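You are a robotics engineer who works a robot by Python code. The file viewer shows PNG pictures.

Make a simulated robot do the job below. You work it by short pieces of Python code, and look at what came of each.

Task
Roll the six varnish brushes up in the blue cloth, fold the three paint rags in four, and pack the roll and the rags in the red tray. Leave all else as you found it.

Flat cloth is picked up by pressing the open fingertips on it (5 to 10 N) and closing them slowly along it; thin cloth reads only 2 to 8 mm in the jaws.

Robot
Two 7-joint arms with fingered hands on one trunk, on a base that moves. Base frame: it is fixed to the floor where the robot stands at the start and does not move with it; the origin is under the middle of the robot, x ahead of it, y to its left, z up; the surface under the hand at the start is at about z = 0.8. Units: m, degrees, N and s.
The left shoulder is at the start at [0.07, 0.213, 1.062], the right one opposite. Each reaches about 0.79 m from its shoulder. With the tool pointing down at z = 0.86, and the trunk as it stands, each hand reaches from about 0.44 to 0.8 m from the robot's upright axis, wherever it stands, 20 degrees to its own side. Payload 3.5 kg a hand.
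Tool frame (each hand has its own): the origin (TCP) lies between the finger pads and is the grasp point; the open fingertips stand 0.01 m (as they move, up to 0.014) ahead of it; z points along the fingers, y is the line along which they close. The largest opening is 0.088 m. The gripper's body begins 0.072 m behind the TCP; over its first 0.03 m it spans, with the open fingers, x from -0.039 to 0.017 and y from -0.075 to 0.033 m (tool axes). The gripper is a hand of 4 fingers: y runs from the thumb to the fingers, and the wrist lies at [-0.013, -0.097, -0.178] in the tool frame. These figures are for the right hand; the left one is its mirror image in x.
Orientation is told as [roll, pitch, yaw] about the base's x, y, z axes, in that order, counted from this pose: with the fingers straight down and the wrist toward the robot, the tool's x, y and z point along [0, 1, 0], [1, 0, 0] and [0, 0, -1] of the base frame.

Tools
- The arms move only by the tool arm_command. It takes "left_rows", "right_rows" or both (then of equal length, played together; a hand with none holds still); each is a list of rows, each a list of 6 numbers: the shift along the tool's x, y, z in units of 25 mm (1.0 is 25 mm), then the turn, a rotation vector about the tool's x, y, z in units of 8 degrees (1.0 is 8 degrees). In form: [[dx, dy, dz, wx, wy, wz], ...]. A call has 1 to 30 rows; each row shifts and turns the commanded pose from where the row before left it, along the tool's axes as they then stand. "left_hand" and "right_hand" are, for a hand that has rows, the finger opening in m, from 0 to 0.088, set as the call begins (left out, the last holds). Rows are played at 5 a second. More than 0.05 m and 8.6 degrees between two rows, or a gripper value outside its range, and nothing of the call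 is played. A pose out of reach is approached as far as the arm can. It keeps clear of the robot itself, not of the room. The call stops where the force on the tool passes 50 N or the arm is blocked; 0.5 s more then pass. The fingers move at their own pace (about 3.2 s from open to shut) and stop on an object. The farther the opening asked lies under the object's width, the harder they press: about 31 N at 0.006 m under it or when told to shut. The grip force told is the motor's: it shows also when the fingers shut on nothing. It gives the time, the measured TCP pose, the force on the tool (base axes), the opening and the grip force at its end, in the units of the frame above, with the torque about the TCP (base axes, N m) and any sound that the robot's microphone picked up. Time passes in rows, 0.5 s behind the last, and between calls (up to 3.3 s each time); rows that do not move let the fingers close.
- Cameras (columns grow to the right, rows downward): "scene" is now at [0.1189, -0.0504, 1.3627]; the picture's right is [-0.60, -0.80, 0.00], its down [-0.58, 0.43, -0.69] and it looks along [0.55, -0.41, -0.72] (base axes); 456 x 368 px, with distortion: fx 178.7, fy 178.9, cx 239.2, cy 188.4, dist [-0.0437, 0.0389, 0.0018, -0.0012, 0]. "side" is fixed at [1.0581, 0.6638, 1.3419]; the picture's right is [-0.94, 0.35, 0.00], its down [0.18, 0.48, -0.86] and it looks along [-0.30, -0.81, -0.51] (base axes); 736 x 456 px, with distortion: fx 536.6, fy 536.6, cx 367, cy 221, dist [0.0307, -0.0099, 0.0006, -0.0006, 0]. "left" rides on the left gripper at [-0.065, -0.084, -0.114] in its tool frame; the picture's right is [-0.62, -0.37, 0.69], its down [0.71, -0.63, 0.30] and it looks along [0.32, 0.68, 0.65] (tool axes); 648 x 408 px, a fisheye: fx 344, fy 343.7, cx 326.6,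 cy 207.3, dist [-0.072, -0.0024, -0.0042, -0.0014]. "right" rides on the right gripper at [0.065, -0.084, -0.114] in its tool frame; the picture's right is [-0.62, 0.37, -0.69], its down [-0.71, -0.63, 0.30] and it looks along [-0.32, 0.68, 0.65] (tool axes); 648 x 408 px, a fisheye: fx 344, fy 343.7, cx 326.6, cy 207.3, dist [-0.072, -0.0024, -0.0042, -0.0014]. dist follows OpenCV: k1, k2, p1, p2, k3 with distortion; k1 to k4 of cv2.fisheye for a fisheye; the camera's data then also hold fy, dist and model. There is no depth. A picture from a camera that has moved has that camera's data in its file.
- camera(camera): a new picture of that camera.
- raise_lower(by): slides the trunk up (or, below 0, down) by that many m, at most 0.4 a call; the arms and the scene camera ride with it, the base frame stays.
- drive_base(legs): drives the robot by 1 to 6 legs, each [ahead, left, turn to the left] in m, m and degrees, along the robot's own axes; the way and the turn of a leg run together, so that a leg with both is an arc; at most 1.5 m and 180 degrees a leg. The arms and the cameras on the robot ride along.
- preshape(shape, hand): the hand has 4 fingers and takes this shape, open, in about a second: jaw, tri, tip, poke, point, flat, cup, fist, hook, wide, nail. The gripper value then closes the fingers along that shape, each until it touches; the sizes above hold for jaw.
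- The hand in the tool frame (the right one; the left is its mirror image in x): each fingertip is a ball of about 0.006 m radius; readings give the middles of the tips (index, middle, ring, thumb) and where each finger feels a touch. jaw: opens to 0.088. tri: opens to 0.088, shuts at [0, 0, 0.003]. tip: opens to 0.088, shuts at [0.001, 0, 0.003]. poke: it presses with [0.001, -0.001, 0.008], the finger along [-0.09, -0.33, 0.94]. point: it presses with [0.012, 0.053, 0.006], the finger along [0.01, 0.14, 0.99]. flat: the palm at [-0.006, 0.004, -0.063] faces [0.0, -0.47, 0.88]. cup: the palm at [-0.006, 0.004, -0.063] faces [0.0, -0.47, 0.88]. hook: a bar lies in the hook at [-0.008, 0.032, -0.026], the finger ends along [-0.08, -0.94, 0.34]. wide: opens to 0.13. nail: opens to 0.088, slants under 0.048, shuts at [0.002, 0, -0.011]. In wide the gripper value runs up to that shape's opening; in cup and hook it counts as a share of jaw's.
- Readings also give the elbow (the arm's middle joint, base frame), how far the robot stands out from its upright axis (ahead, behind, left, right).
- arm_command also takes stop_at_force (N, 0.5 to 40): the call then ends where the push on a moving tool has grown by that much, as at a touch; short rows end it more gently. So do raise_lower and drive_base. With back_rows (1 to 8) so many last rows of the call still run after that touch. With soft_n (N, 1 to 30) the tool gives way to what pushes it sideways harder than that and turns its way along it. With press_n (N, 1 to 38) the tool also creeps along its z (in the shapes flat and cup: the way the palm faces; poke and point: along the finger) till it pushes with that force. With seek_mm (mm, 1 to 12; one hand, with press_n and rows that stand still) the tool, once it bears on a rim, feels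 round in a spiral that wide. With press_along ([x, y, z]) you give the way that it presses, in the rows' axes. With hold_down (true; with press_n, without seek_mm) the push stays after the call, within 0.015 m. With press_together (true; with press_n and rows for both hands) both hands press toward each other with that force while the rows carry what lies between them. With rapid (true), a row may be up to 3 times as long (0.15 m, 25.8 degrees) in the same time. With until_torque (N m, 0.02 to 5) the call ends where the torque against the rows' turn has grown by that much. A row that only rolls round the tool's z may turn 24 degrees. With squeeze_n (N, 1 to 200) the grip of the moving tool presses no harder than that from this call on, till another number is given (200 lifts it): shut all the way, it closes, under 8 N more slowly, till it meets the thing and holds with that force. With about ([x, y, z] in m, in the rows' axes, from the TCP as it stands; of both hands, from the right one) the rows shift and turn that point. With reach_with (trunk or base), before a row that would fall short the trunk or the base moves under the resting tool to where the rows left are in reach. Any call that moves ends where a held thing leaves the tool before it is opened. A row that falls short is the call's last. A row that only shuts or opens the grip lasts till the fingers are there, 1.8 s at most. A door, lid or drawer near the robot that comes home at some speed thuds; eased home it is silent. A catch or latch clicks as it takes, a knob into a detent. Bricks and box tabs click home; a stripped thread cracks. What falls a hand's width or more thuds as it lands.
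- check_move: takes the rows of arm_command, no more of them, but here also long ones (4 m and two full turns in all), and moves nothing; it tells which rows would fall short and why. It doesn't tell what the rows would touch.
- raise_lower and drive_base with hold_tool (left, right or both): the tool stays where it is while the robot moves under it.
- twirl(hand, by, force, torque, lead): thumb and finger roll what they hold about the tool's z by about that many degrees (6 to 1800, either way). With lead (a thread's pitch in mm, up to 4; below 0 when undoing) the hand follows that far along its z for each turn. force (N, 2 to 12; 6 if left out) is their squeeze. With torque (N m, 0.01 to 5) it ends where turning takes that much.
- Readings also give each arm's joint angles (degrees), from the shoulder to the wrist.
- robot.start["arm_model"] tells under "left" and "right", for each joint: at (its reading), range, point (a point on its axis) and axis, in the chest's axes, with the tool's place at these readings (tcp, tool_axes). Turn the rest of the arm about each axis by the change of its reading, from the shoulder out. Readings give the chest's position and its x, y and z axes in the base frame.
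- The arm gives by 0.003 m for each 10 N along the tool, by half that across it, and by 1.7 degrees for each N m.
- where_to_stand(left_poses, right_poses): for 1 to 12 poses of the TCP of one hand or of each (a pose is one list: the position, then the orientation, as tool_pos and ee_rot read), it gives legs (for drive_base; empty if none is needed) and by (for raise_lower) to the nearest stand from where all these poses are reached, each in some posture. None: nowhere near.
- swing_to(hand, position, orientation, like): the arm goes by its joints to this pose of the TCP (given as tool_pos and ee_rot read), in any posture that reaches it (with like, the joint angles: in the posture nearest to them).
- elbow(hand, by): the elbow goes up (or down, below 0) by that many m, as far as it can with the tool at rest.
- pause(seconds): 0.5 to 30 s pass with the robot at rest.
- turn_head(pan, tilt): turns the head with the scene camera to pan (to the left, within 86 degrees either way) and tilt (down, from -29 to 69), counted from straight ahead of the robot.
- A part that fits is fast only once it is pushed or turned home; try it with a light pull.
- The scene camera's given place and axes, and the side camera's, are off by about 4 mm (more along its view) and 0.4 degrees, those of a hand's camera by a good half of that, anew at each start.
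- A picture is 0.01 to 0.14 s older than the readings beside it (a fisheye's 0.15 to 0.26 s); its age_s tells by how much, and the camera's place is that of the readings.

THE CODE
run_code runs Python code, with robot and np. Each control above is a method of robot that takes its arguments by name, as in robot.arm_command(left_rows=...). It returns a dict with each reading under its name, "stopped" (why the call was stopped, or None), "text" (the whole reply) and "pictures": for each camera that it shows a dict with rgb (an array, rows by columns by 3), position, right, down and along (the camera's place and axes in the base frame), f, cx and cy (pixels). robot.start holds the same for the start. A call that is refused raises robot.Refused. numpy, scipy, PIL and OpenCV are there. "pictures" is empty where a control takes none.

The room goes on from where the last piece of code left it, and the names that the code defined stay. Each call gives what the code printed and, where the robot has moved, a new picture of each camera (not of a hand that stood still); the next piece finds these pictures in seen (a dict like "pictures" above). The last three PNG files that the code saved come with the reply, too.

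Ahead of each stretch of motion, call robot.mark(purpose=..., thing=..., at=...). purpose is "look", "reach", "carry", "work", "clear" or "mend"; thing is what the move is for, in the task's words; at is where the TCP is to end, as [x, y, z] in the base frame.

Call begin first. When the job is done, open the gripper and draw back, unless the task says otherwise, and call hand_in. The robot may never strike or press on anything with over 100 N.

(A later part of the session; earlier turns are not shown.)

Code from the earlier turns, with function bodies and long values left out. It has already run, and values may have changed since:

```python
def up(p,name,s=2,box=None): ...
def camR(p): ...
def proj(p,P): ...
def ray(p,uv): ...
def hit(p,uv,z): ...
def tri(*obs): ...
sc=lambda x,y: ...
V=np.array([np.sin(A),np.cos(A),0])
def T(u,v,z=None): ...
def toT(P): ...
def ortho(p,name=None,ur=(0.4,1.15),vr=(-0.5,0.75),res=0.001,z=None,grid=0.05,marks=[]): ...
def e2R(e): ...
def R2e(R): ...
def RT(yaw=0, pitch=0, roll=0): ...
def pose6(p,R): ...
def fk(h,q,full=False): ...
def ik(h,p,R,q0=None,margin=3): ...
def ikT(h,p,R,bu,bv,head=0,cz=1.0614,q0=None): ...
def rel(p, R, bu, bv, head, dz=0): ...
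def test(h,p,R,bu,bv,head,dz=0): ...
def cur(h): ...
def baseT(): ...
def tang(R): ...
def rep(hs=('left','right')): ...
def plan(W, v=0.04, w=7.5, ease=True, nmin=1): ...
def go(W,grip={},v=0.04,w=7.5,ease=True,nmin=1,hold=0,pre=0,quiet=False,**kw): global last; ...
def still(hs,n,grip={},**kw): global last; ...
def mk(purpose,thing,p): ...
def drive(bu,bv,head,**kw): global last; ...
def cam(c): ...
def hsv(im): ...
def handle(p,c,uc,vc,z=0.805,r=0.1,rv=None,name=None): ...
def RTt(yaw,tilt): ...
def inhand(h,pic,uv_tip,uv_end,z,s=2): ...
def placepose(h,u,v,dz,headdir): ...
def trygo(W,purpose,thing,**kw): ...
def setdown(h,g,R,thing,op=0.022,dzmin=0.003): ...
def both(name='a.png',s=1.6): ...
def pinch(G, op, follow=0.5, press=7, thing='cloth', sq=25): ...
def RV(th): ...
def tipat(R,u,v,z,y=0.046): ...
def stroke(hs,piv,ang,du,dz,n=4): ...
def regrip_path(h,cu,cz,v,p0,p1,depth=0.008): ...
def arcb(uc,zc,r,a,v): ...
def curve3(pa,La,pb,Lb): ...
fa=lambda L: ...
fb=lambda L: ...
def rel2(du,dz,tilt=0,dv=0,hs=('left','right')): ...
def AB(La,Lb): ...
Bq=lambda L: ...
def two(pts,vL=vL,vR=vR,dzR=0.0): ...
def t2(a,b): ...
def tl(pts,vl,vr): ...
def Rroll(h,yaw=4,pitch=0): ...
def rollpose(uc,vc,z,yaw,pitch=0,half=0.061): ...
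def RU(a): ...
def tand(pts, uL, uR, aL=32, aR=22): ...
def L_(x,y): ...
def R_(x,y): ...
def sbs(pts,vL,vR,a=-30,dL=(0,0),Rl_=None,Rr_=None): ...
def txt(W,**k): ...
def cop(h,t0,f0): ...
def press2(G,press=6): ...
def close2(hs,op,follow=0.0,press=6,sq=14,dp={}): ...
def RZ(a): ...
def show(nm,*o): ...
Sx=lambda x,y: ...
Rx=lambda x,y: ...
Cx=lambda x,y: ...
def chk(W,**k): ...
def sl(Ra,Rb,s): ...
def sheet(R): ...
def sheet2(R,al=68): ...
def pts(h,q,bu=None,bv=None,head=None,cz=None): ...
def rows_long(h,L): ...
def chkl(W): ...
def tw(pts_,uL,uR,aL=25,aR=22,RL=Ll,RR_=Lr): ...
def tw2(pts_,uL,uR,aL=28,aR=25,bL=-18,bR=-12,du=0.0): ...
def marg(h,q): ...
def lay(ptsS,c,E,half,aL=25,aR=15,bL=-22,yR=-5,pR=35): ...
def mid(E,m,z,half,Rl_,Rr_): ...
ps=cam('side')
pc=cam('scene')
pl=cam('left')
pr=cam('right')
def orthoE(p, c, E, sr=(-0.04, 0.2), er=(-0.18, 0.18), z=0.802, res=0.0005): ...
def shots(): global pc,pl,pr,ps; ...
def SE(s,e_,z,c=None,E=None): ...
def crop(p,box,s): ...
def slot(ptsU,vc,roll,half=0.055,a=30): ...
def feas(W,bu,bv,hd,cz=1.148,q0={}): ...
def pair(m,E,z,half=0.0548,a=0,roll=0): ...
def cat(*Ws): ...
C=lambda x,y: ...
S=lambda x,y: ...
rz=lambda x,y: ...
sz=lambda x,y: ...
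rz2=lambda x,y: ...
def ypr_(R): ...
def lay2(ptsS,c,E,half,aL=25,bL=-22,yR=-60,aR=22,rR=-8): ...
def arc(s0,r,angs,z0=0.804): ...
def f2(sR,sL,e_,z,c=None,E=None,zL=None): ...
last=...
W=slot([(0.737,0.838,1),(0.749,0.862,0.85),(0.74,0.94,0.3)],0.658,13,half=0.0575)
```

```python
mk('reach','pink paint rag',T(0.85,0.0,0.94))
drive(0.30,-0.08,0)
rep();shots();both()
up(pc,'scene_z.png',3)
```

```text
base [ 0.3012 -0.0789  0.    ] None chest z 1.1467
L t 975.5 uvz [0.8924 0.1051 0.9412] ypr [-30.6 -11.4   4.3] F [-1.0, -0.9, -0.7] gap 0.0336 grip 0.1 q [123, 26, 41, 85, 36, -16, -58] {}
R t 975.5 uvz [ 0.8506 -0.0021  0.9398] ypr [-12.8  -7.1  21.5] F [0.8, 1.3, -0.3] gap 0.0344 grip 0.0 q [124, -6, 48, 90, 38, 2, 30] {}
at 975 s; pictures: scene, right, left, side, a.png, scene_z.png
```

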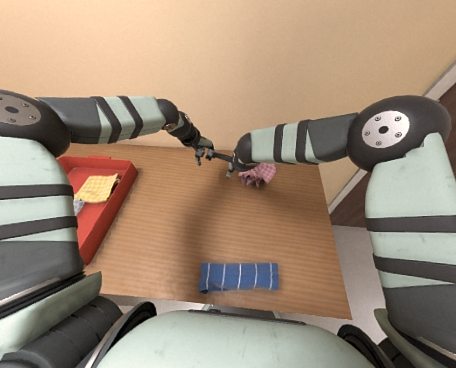

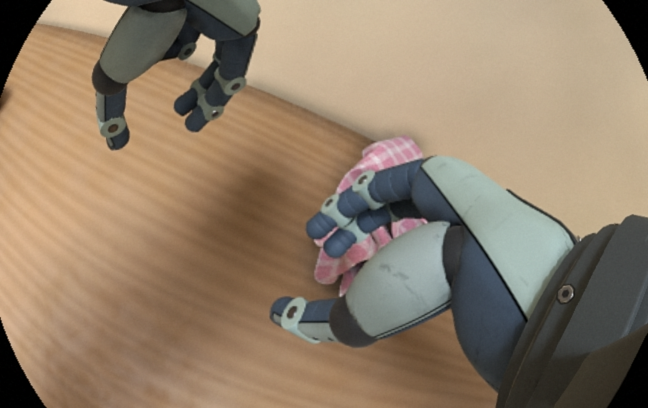

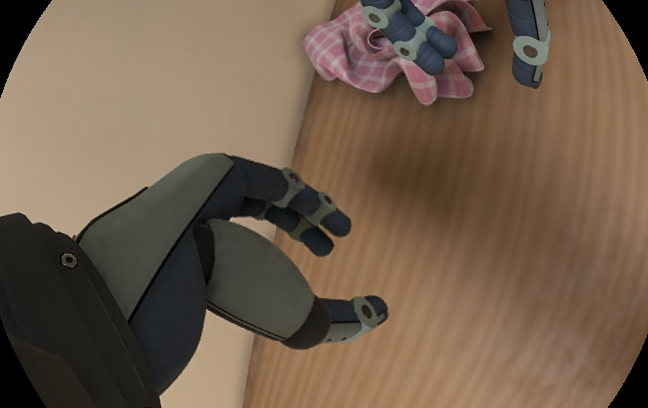

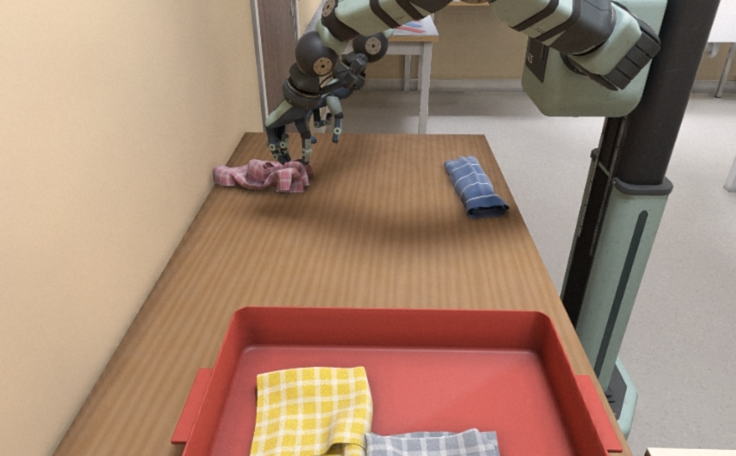

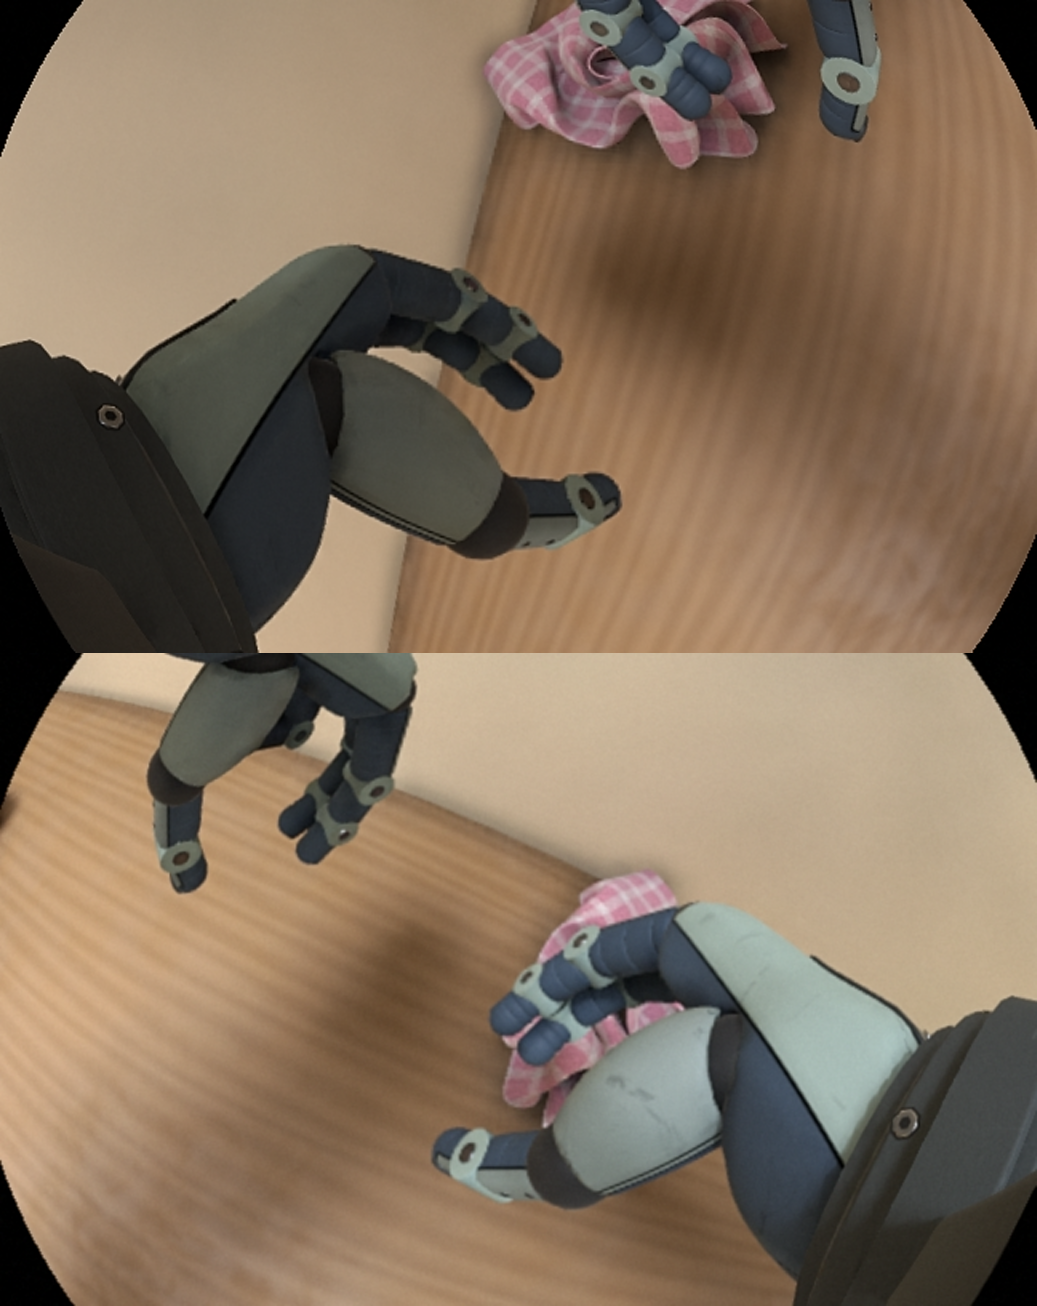

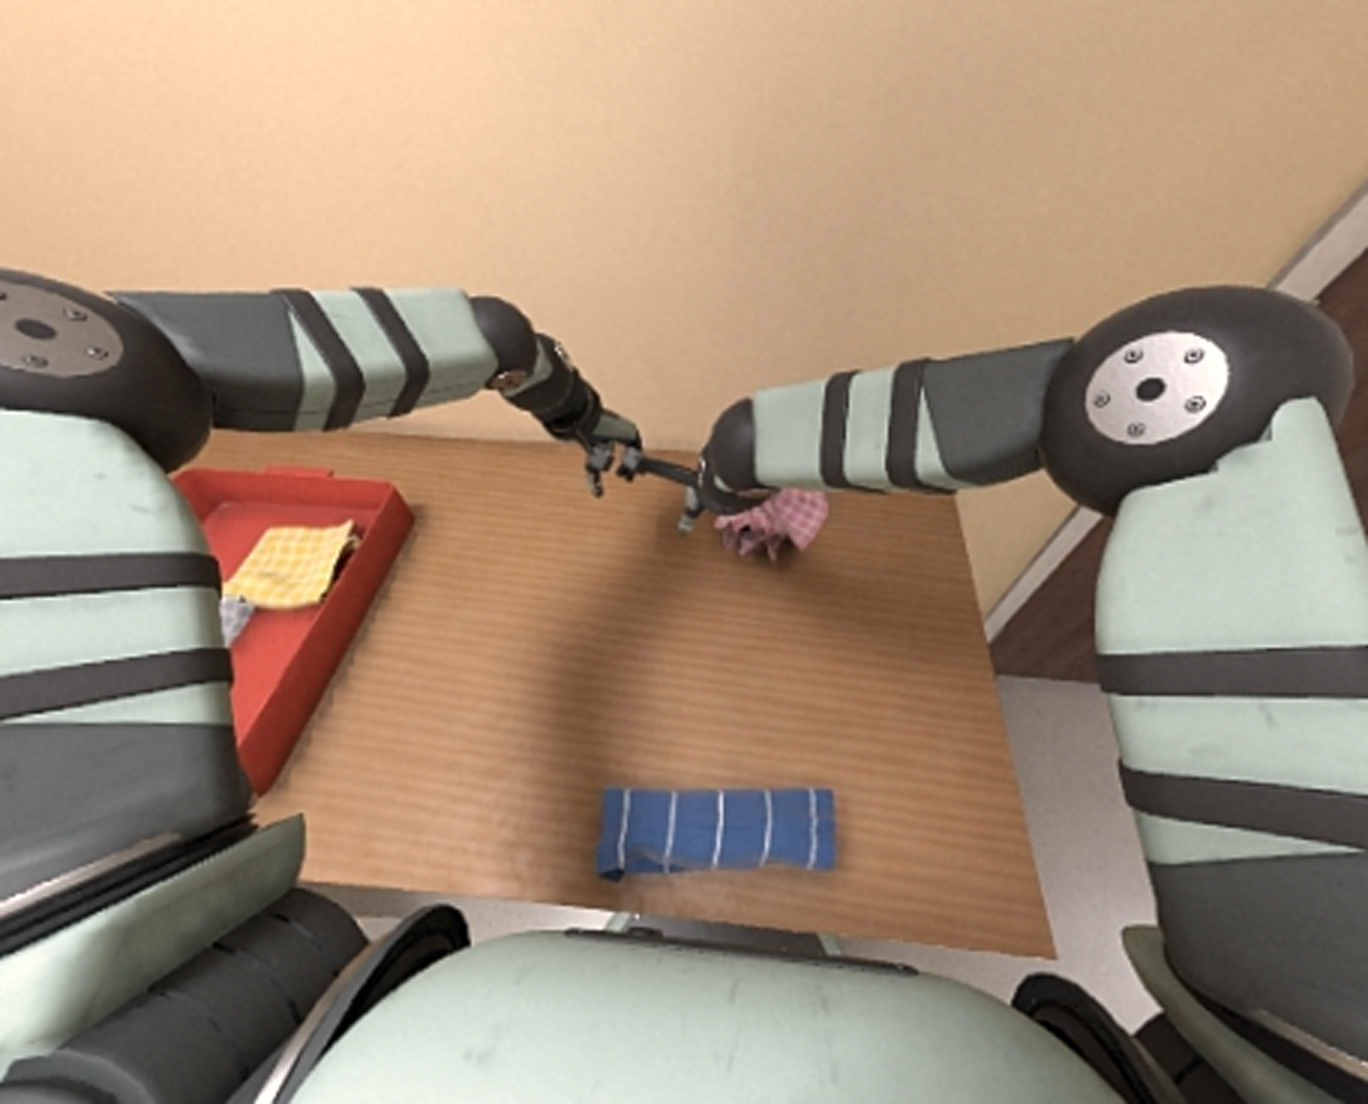

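```python
def vcam(h,p,R):
    pic=pl if h=='left' else pr
    p0,R0=cur(h);d=dict(pic)
    M=R@R0.T
    d['position']=p+M@(np.array(pic['position'])-p0)
    for k in ('right','down','along'): d[k]=M@np.array(pic[k])
    return d
pts=[T(0.89,-0.11,0.8),T(0.915,-0.152,0.8),T(0.93,-0.19,0.8),T(1.09,-0.10,0.83),T(0.93,-0.03,0.8),T(1.0,-0.03,0.8),T(1.0,-0.18,0.8)]
for h,p,R in (('right',T(0.90,-0.205,0.91),RT(0,0,0)),('right',T(0.90,-0.20,0.91),RT(-15,0,0)),('right',T(0.92,-0.21,0.90),RT(15,0,0)),('left',T(0.89,-0.01,0.93),RT(-15,0,0)),('left',T(0.90,0.0,0.92),RT(-30,0,0))):
    c=vcam(h,p,R);print(h,toT(c['position']).round(3),[np.ravel(proj(c,q)).round().astype(int).tolist() for q in pts])
```

```text
right [ 0.816 -0.14   1.025] [[105, 208], [167, 228], [215, 251], [265, 60], [84, 99], [145, 61], [252, 185]]
right [ 0.836 -0.116  1.025] [[94, 243], [159, 244], [210, 252], [220, 41], [44, 134], [97, 73], [231, 174]]
right [ 0.822 -0.169  1.015] [[106, 186], [163, 225], [207, 262], [301, 86], [113, 78], [181, 60], [263, 207]]
left [ 0.792 -0.051  1.043] [[522, 184], [518, 128], [519, 89], [345, 111], [435, 249], [381, 211], [456, 80]]
left [ 0.795 -0.014  1.033] [[505, 159], [488, 111], [480, 76], [313, 138], [433, 247], [369, 227], [418, 86]]
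at 975 s; pictures: none, as the robot has not moved
```

```python
W={'left':[(T(0.885,0.005,0.93),RT(-18,0,0))],'right':[(T(0.895,-0.20,0.91),RT(-8,0,0))]}
ok=trygo(W,'reach','pink paint rag, a corner',v=0.025)
shots()
up(pl,'l_z.png',4,(300,40,580,280))
up(pr,'r_z.png',4,(30,20,310,290))
up(pc,'scene_z.png',12,(220,140,300,200))
```

```text
L t 977.8 uvz [0.885  0.005  0.9294] ypr [-18.3   0.1  -0.2] F [-0.9, -0.7, -0.6] gap 0.0336 grip 0.1 q [119, 20, 48, 96, 36, 7, -33] {}
R t 977.8 uvz [ 0.8949 -0.2004  0.9099] ypr [-8.  -0.1  0.2] F [0.4, 1.2, -0.1] gap 0.0344 grip 0.2 q [126, 4, 28, 95, 33, 5, 6] {}
at 978 s; pictures: scene, right, left, side, l_z.png, r_z.png, scene_z.png
```

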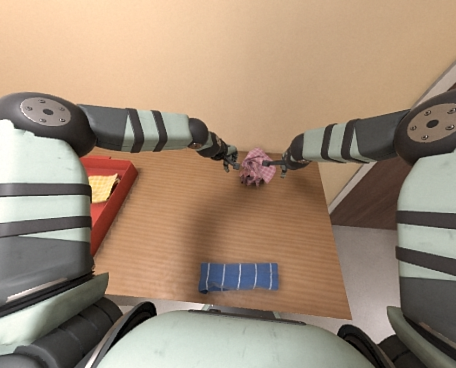

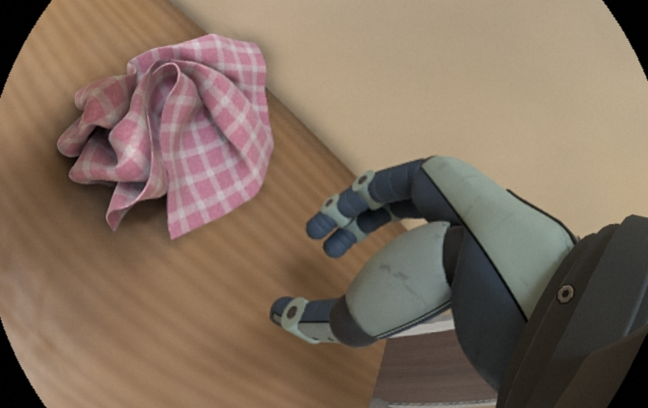

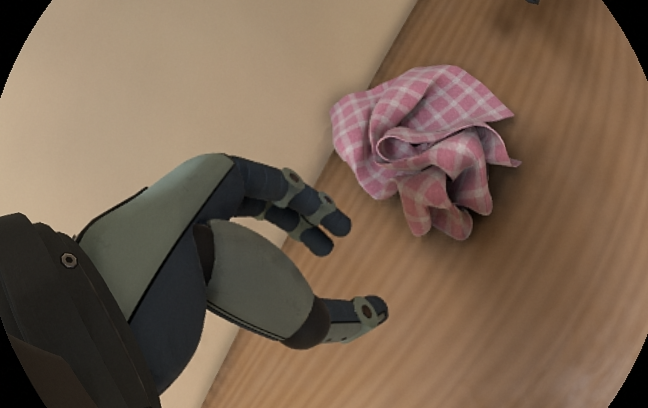

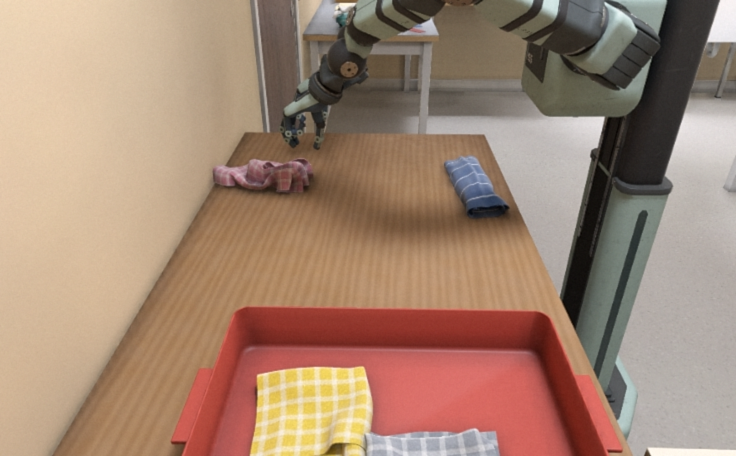

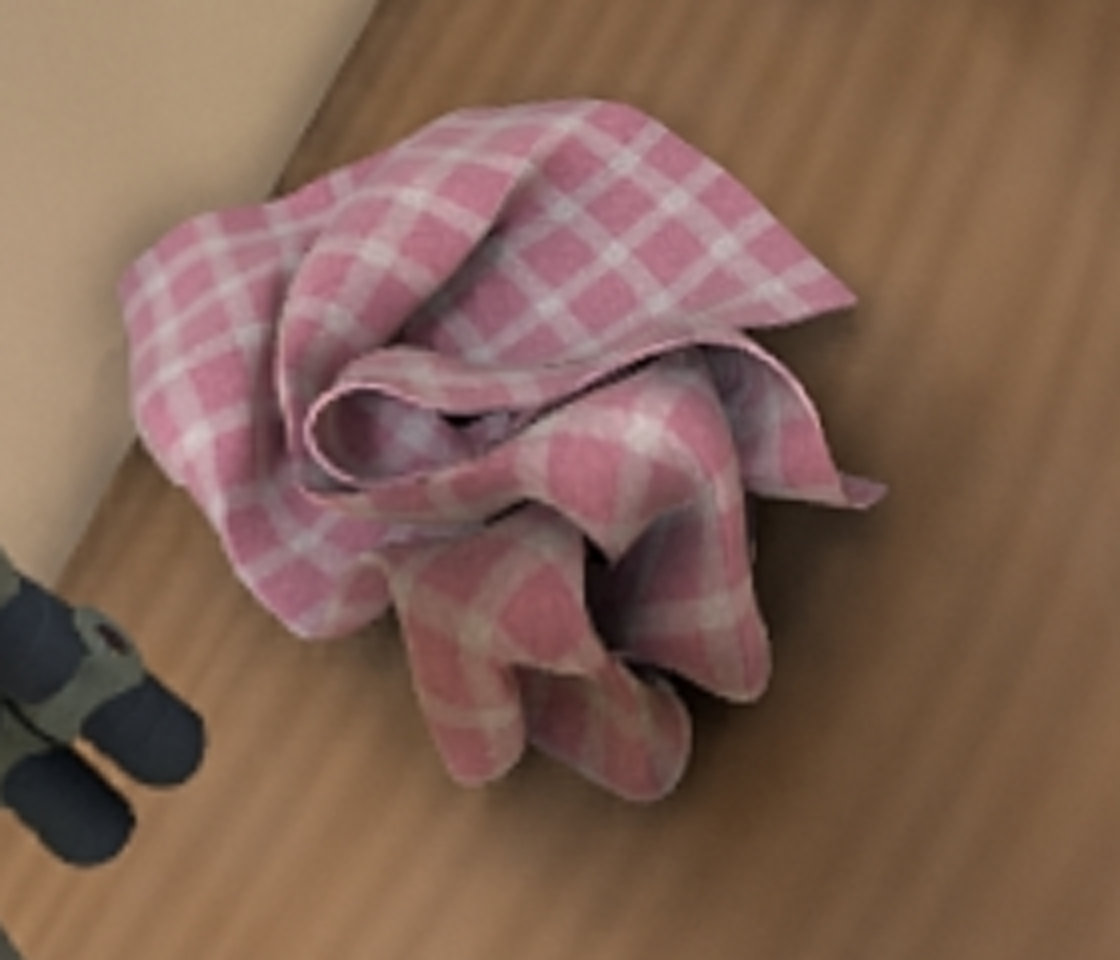

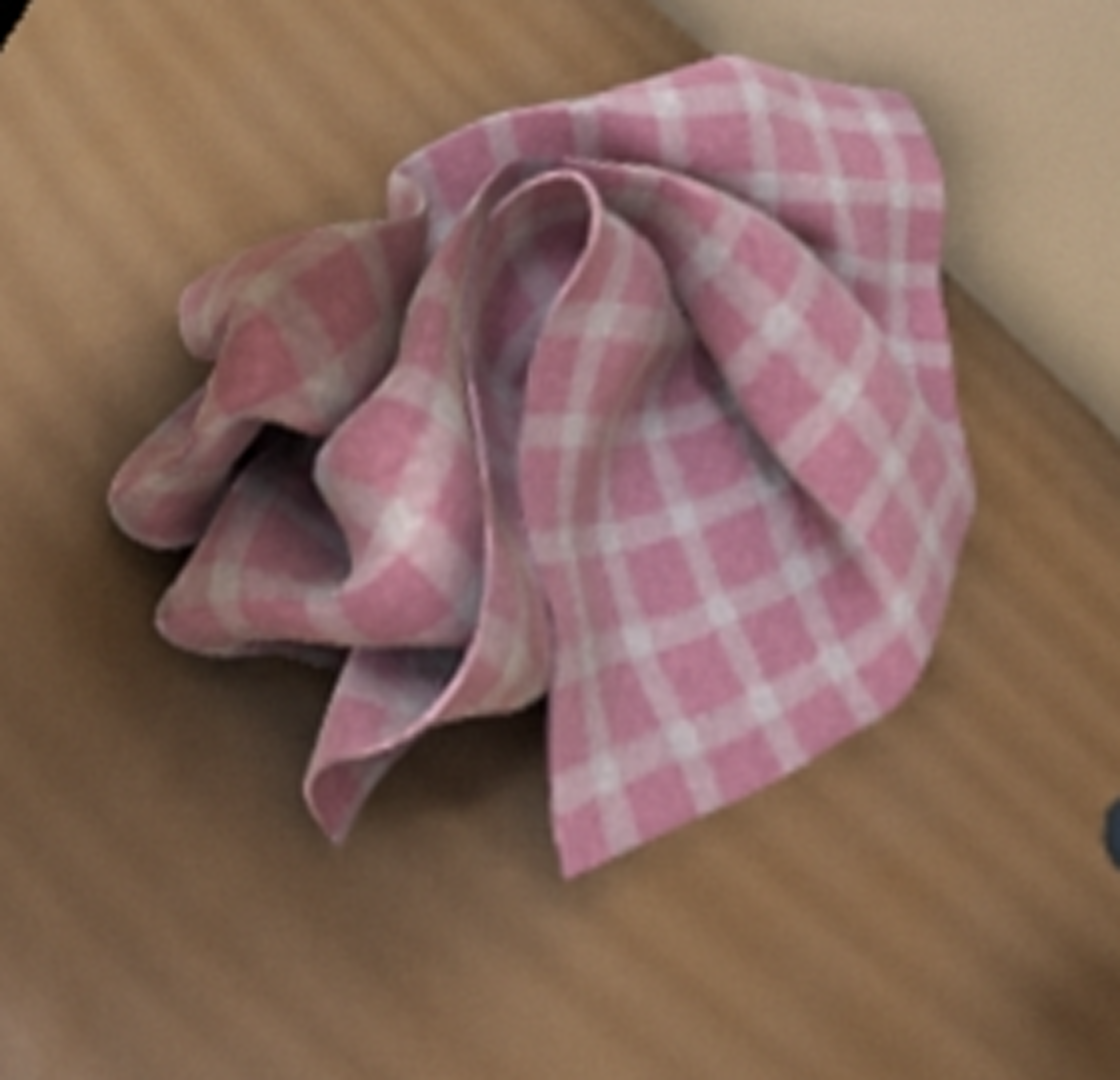

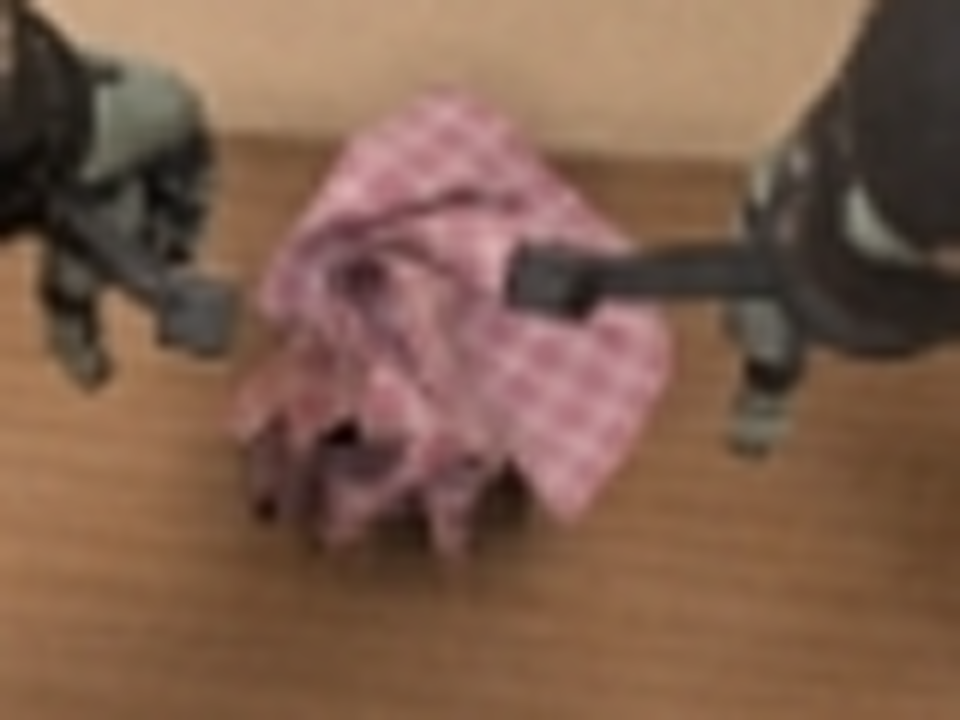

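```python
lz=lambda x,y:(300+x/4,40+y/4)
rz=lambda x,y:(30+x/4,20+y/4)
A=show('A tip',(pl,lz(859,301)),(pr,rz(566,879)))
B=show('B tip',(pl,lz(888,488)),(pr,rz(338,846)))
B2=show('B kink',(pl,lz(845,500)),(pr,rz(307,790)))
for nm,a,b in (('A x1',(722,250),(686,742)),('A x2',(675,202),(762,700)),('A x3',(622,160),(835,662)),('A y2',(660,300),(637,640)),('A xy',(612,255),(720,610)),('A xy2',(565,210),(797,572)),('A y3',(548,303),(682,520))):
    show(nm,(pl,lz(*a)),(pr,rz(*b)))
eB=curve3(pr,[rz(*q) for q in [(338,846),(307,790),(340,758),(400,742),(440,712),(475,640),(488,560),(482,470),(470,380),(468,290),(490,215),(525,185),(565,174),(598,215),(570,280),(535,350),(521,450),(527,540),(548,620),(550,720),(566,879)]],
  pl,[lz(*q) for q in [(888,488),(865,503),(842,495),(828,450),(795,388),(750,347),(700,343),(640,362),(570,400),(510,438),(440,470),(370,487),(325,470),(308,435),(330,395),(370,386),(420,405),(470,415),(520,400),(600,365),(700,335),(760,326),(859,301)]])
print(eB.round(4))
Lt=np.sum(np.linalg.norm(np.diff(eB[:,:3],axis=0),axis=1));print('len',Lt)
up(pr,'r_z.png',9,(100,45,200,145))
up(pl,'l_z.png',9,(365,110,485,190))
```

```text
A tip [ 0.9203 -0.1598  0.7801] [0.0001 0.0001]
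B tip [ 0.896  -0.119   0.7788] [0. 0.]
B kink [ 0.8968 -0.1085  0.7934] [0.0012 0.0012]
A x1 [ 0.9656 -0.1666  0.7735] [0.0003 0.0003]
A x2 [ 0.9826 -0.175   0.7781] [0.0002 0.0002]
A x3 [ 1.0036 -0.1843  0.7787] [0.0004 0.0004]
A y2 [ 0.9713 -0.1444  0.7818] [0.0001 0.0001]
A xy [ 0.995  -0.1559  0.7763] [0.0002 0.0002]
A xy2 [ 1.015  -0.1651  0.7785] [0.0003 0.0003]
A y3 [ 1.0043 -0.1362  0.7796] [0.0004 0.0004]
[[ 0.896  -0.119   0.7788  0.    ]
 [ 0.8953 -0.1089  0.794   0.0001]
 [ 0.8985 -0.1114  0.8099  0.    ]
 [ 0.9066 -0.1184  0.8136  0.0001]
 [ 0.9036 -0.1214  0.84    0.    ]
 [ 0.9231 -0.1186  0.8267  0.0002]
 [ 0.9371 -0.1115  0.8251  0.0001]
 [ 0.9502 -0.0998  0.8236  0.    ]
 [ 0.9633 -0.0858  0.822   0.    ]
 [ 0.9539 -0.0799  0.8528  0.    ]
 [ 0.9567 -0.0759  0.8662  0.    ]
 [ 0.998  -0.0647  0.8315  0.0001]
 [ 1.0041 -0.0691  0.834   0.0003]
 [ 1.0343 -0.0728  0.8007  0.    ]
 [ 1.043  -0.0741  0.768   0.0001]
 [ 0.9819 -0.0897  0.817   0.0001]
 [ 0.9773 -0.0996  0.7967  0.0001]
 [ 0.9519 -0.114   0.8138  0.0001]
 [ 0.9543 -0.1265  0.7937  0.0001]
 [ 0.9389 -0.1387  0.7924  0.0002]
 [ 0.9203 -0.1598  0.7801  0.0001]]
len 0.5490080172124925
at 978 s; pictures: r_z.png, l_z.png
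```

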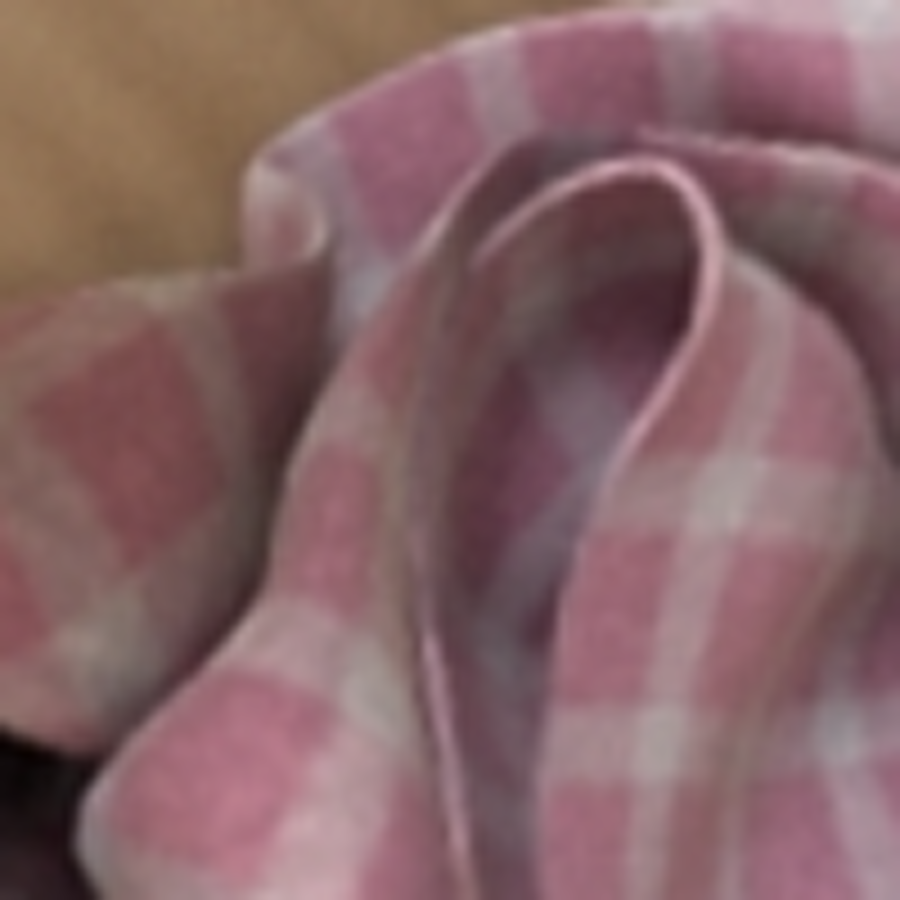

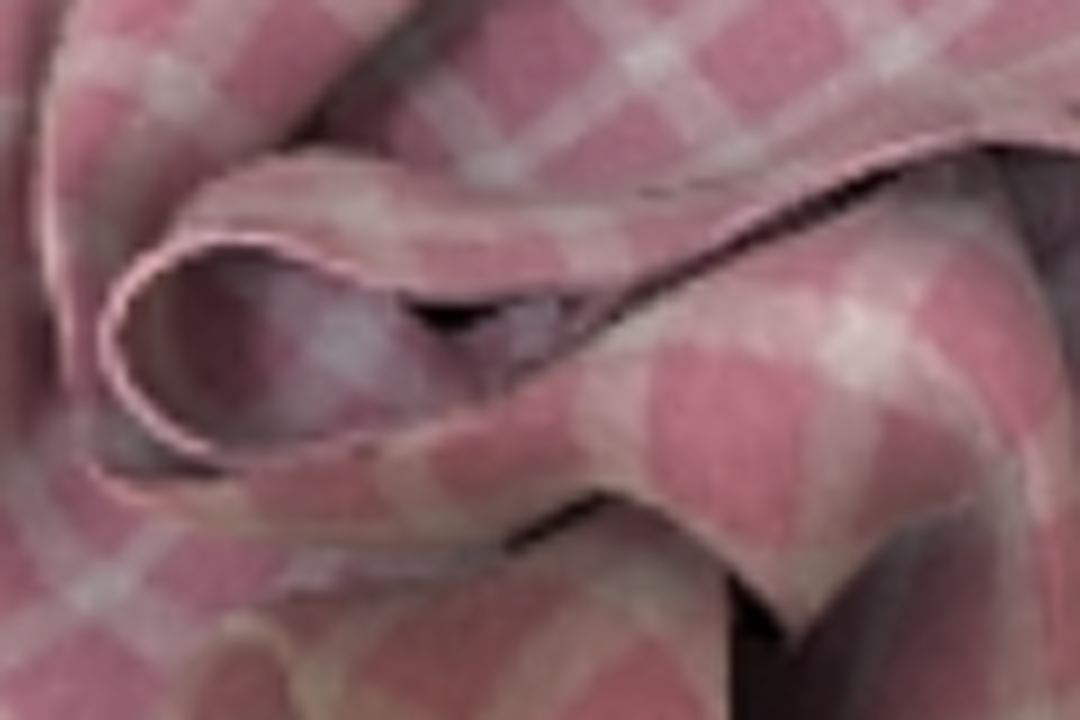

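```python
for nm,q in (('tip',(566,879)),('s1',(630,850)),('s2',(712,810)),('s3',(795,768)),('s4',(872,722)),('x0',(600,775)),('x1',(686,742)),('x2',(762,700)),('x3',(835,662)),('y1',(637,640)),('y2',(720,610)),('y3',(797,572)),('t1',(553,795)),('t2',(549,680))):
    print(nm,toT(hit(pr,rz(*q),0.801)).round(4))
ortho(pr,'o.png',(0.86,1.06),(-0.22,-0.02),0.0002,0.801)
# bias-corrected stereo
plc=dict(pl)
from scipy.optimize import least_squares
prs=[((859,301),(566,879)),((722,250),(686,742)),((675,202),(762,700)),((612,255),(720,610)),((565,210),(797,572))]
def res(d):
    plc['position']=np.array(pl['position'])+d[0]*V
    return [tri((plc,lz(*a)),(pr,rz(*b)))[0][2]-0.8015 for a,b in prs]
r=least_squares(res,[0.0]);print(r.x,np.round(res(r.x),4))
for nm,a,b in (('x0',(782,296),(600,775)),('y1',(660,300),(637,640)),('t1',(800,318),(553,795)),('Btip',(888,488),(338,846)),('Bk',(845,500),(307,790))):
    show(nm,(plc,lz(*a)),(pr,rz(*b)))
```

```text
tip [ 0.9119 -0.1568  0.801 ]
s1 [ 0.9244 -0.1641  0.801 ]
s2 [ 0.9416 -0.1734  0.801 ]
s3 [ 0.9606 -0.1833  0.801 ]
s4 [ 0.9812 -0.1925  0.801 ]
x0 [ 0.9323 -0.1518  0.801 ]
x1 [ 0.9494 -0.1621  0.801 ]
x2 [ 0.9678 -0.1703  0.801 ]
x3 [ 0.9866 -0.1789  0.801 ]
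y1 [ 0.9595 -0.1428  0.801 ]
y2 [ 0.9775 -0.1528  0.801 ]
y3 [ 0.9976 -0.1614  0.801 ]
t1 [ 0.9231 -0.1465  0.801 ]
t2 [ 0.9405 -0.1336  0.801 ]
[-0.0085] [ 0.0017 -0.0036  0.0012 -0.0009  0.0016]
x0 [ 0.9278 -0.1517  0.8054] [0.0022 0.0022]
y1 [ 0.9558 -0.1427  0.8051] [0.001 0.001]
t1 [ 0.9182 -0.146   0.8091] [0.0012 0.0012]
Btip [ 0.8881 -0.1199  0.8007] [0.0013 0.0013]
Bk [ 0.8889 -0.1103  0.8138] [0.0001 0.0001]
at 978 s; pictures: o.png
```

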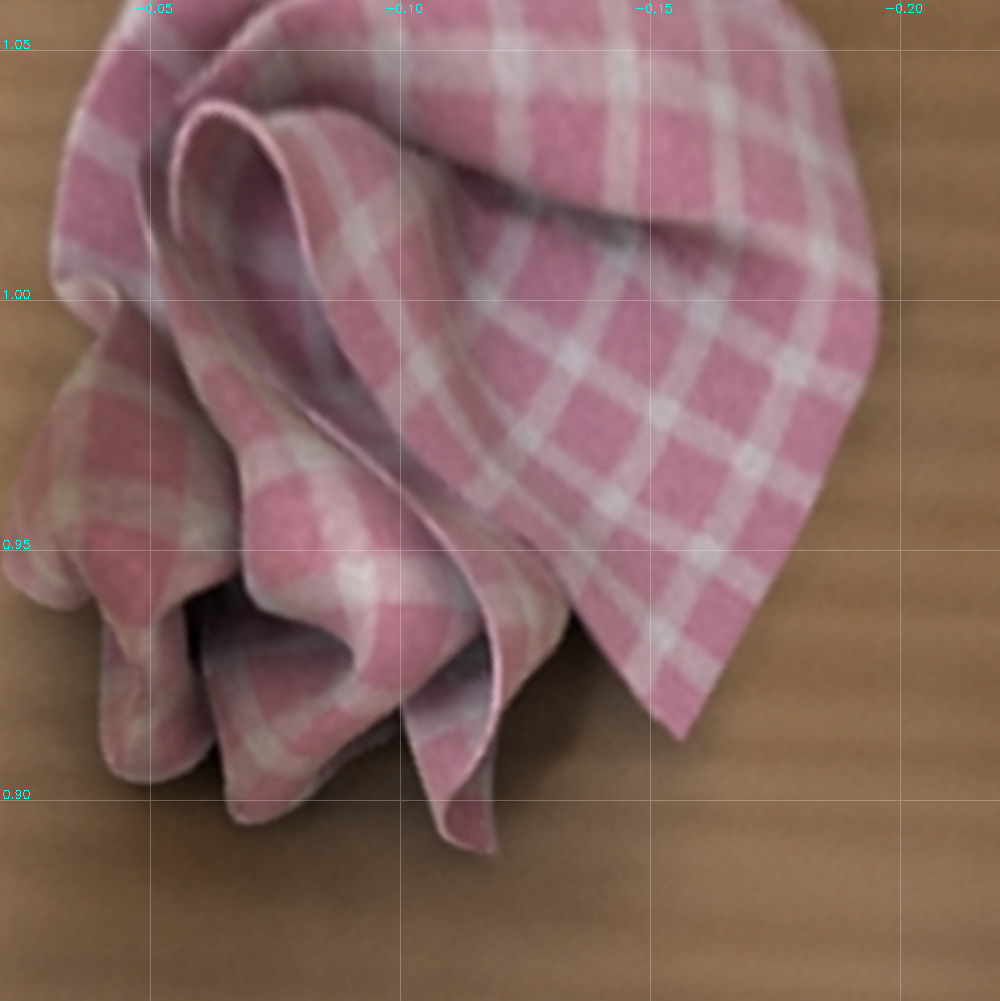

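```python
sA=np.array([np.cos(np.radians(-27.5)),np.sin(np.radians(-27.5))]);tA=np.array([-sA[1],sA[0]])
gA=np.array([0.9119,-0.1568])+0.0285*sA+0.017*tA;print(gA)
RA=RT(-27,0.8,0)
G={'right':(T(*gA,0.811),RA)}
W={'right':[(T(gA[0]-0.006,gA[1]-0.012,0.86),RT(-22,0.8,0)),(T(*gA,0.828),RA)]}
print(chkl(cat(W,{'right':[G['right']]})))
ok=trygo(W,'reach','pink paint rag, first corner',grip={'right':0.028},v=[0.02,0.012])
shots();both()
ortho(pr,'o.png',(0.86,1.06),(-0.22,-0.02),0.0003,0.801)
```

```text
[ 0.945  -0.1549]
(True, '')
R t 979.6 uvz [ 0.9453 -0.1536  0.8273] ypr [-26.9   0.8  -0.2] F [0.7, 1.2, -0.3] gap 0.0276 grip 0.1 q [103, -14, 27, 59, 46, -5, 19] {}
at 980 s; pictures: scene, right, side, a.png, o.png
```

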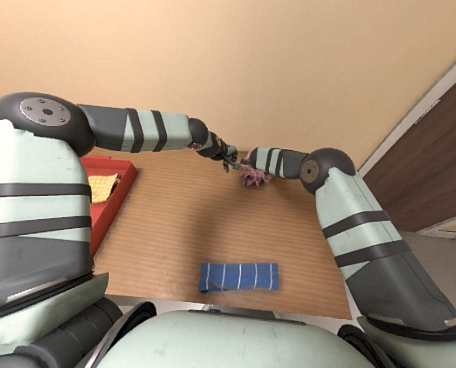

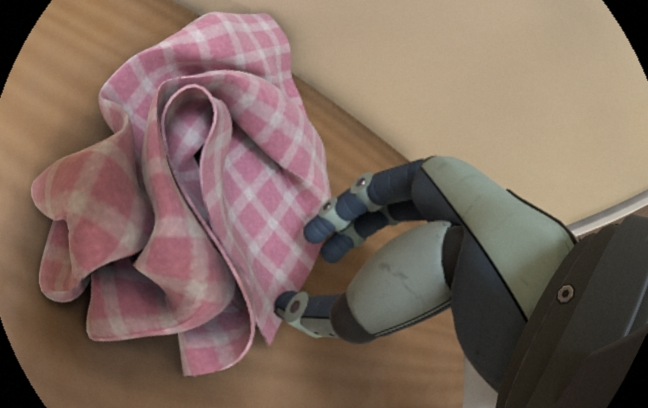

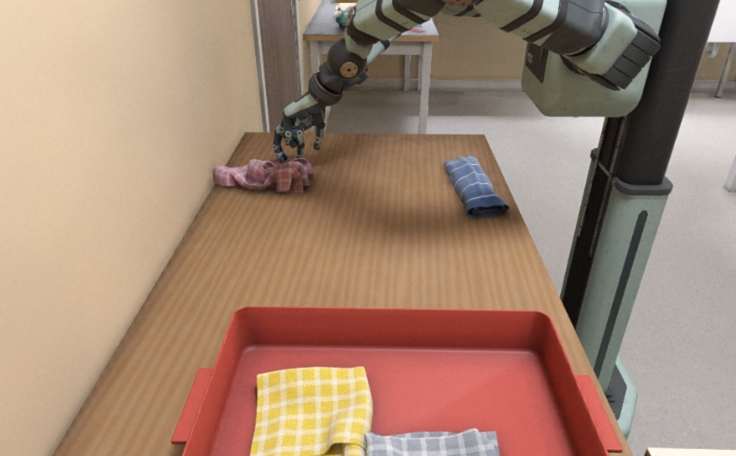

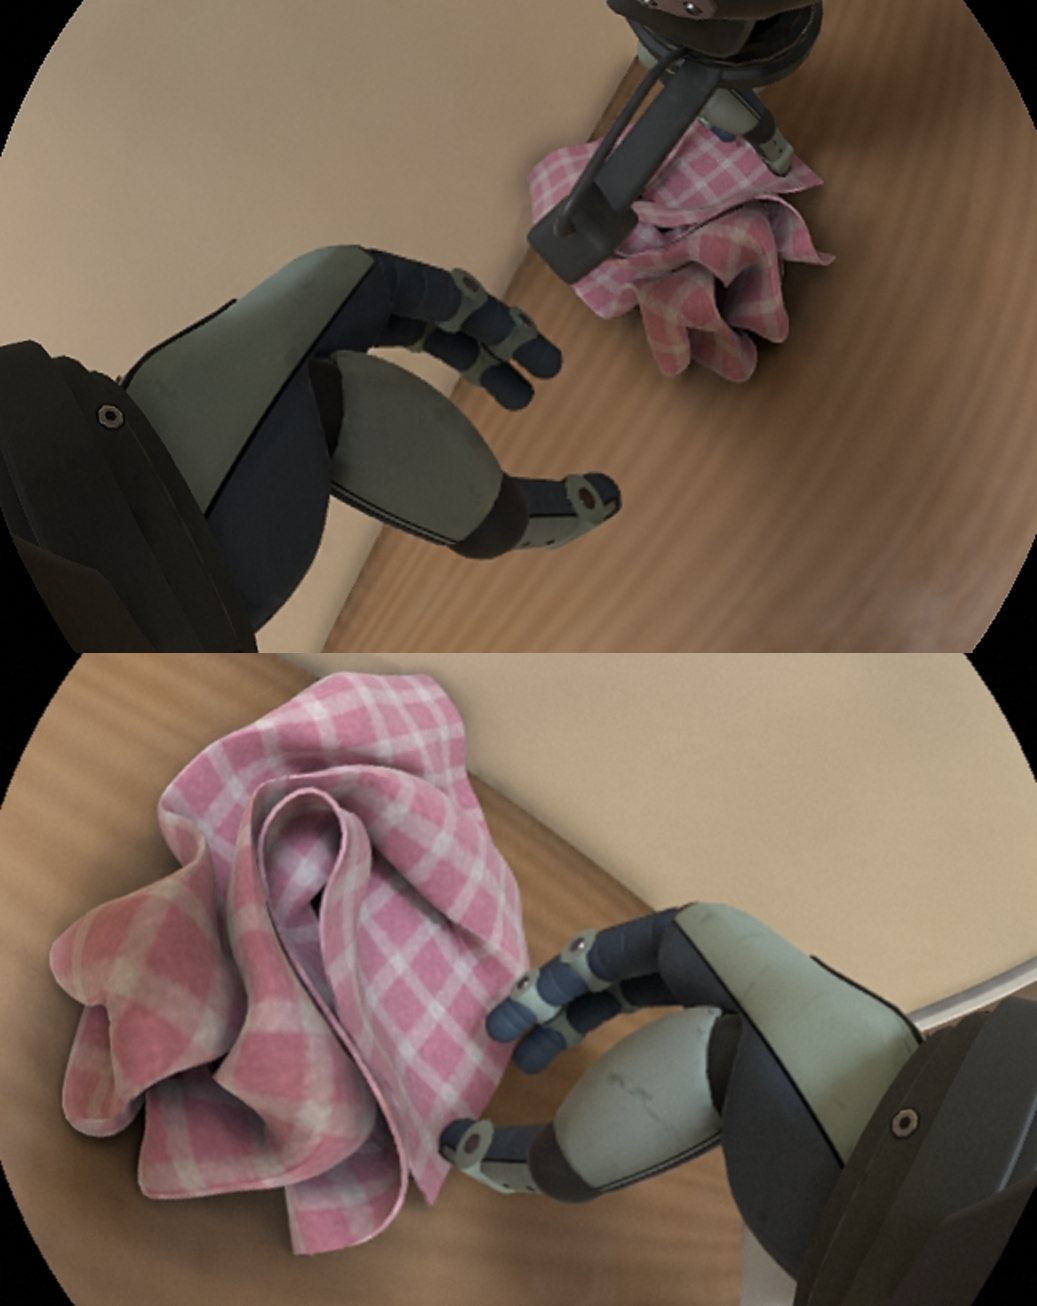

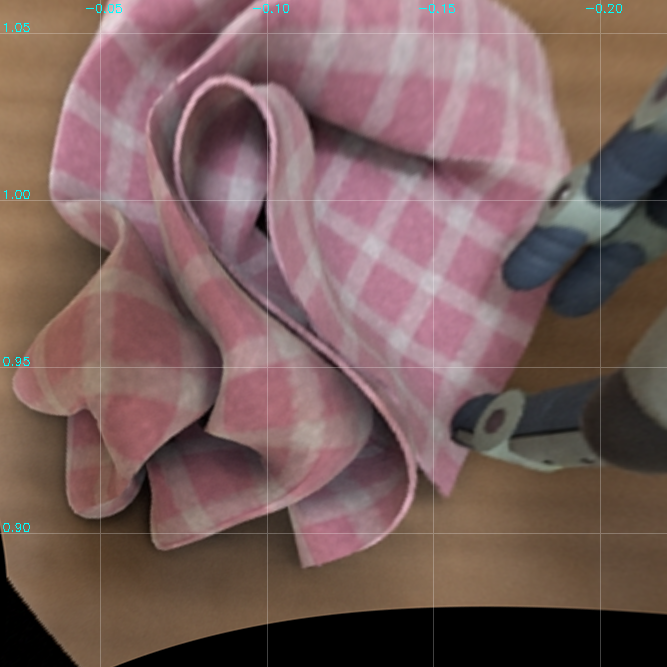

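```python
G={'right':(T(0.9450,-0.1530,0.8115),RA)}
mk('reach','pink paint rag, first corner',G['right'][0])
b0=press2(G,6)
shots();up(pr,'r_z.png',4,(200,170,400,380))
```

```text
R t 981.8 uvz [ 0.9453 -0.1533  0.8101] ypr [-26.9   0.9   0. ] F [-0.1, 1.6, 6.8] gap 0.0284 grip 0.0 q [100, -14, 25, 56, 45, -5, 19] {}
right cop x,y,F [-0.0028 -0.0208  7.1122] half 0.020200000000000003
at 982 s; pictures: scene, right, side, r_z.png
```

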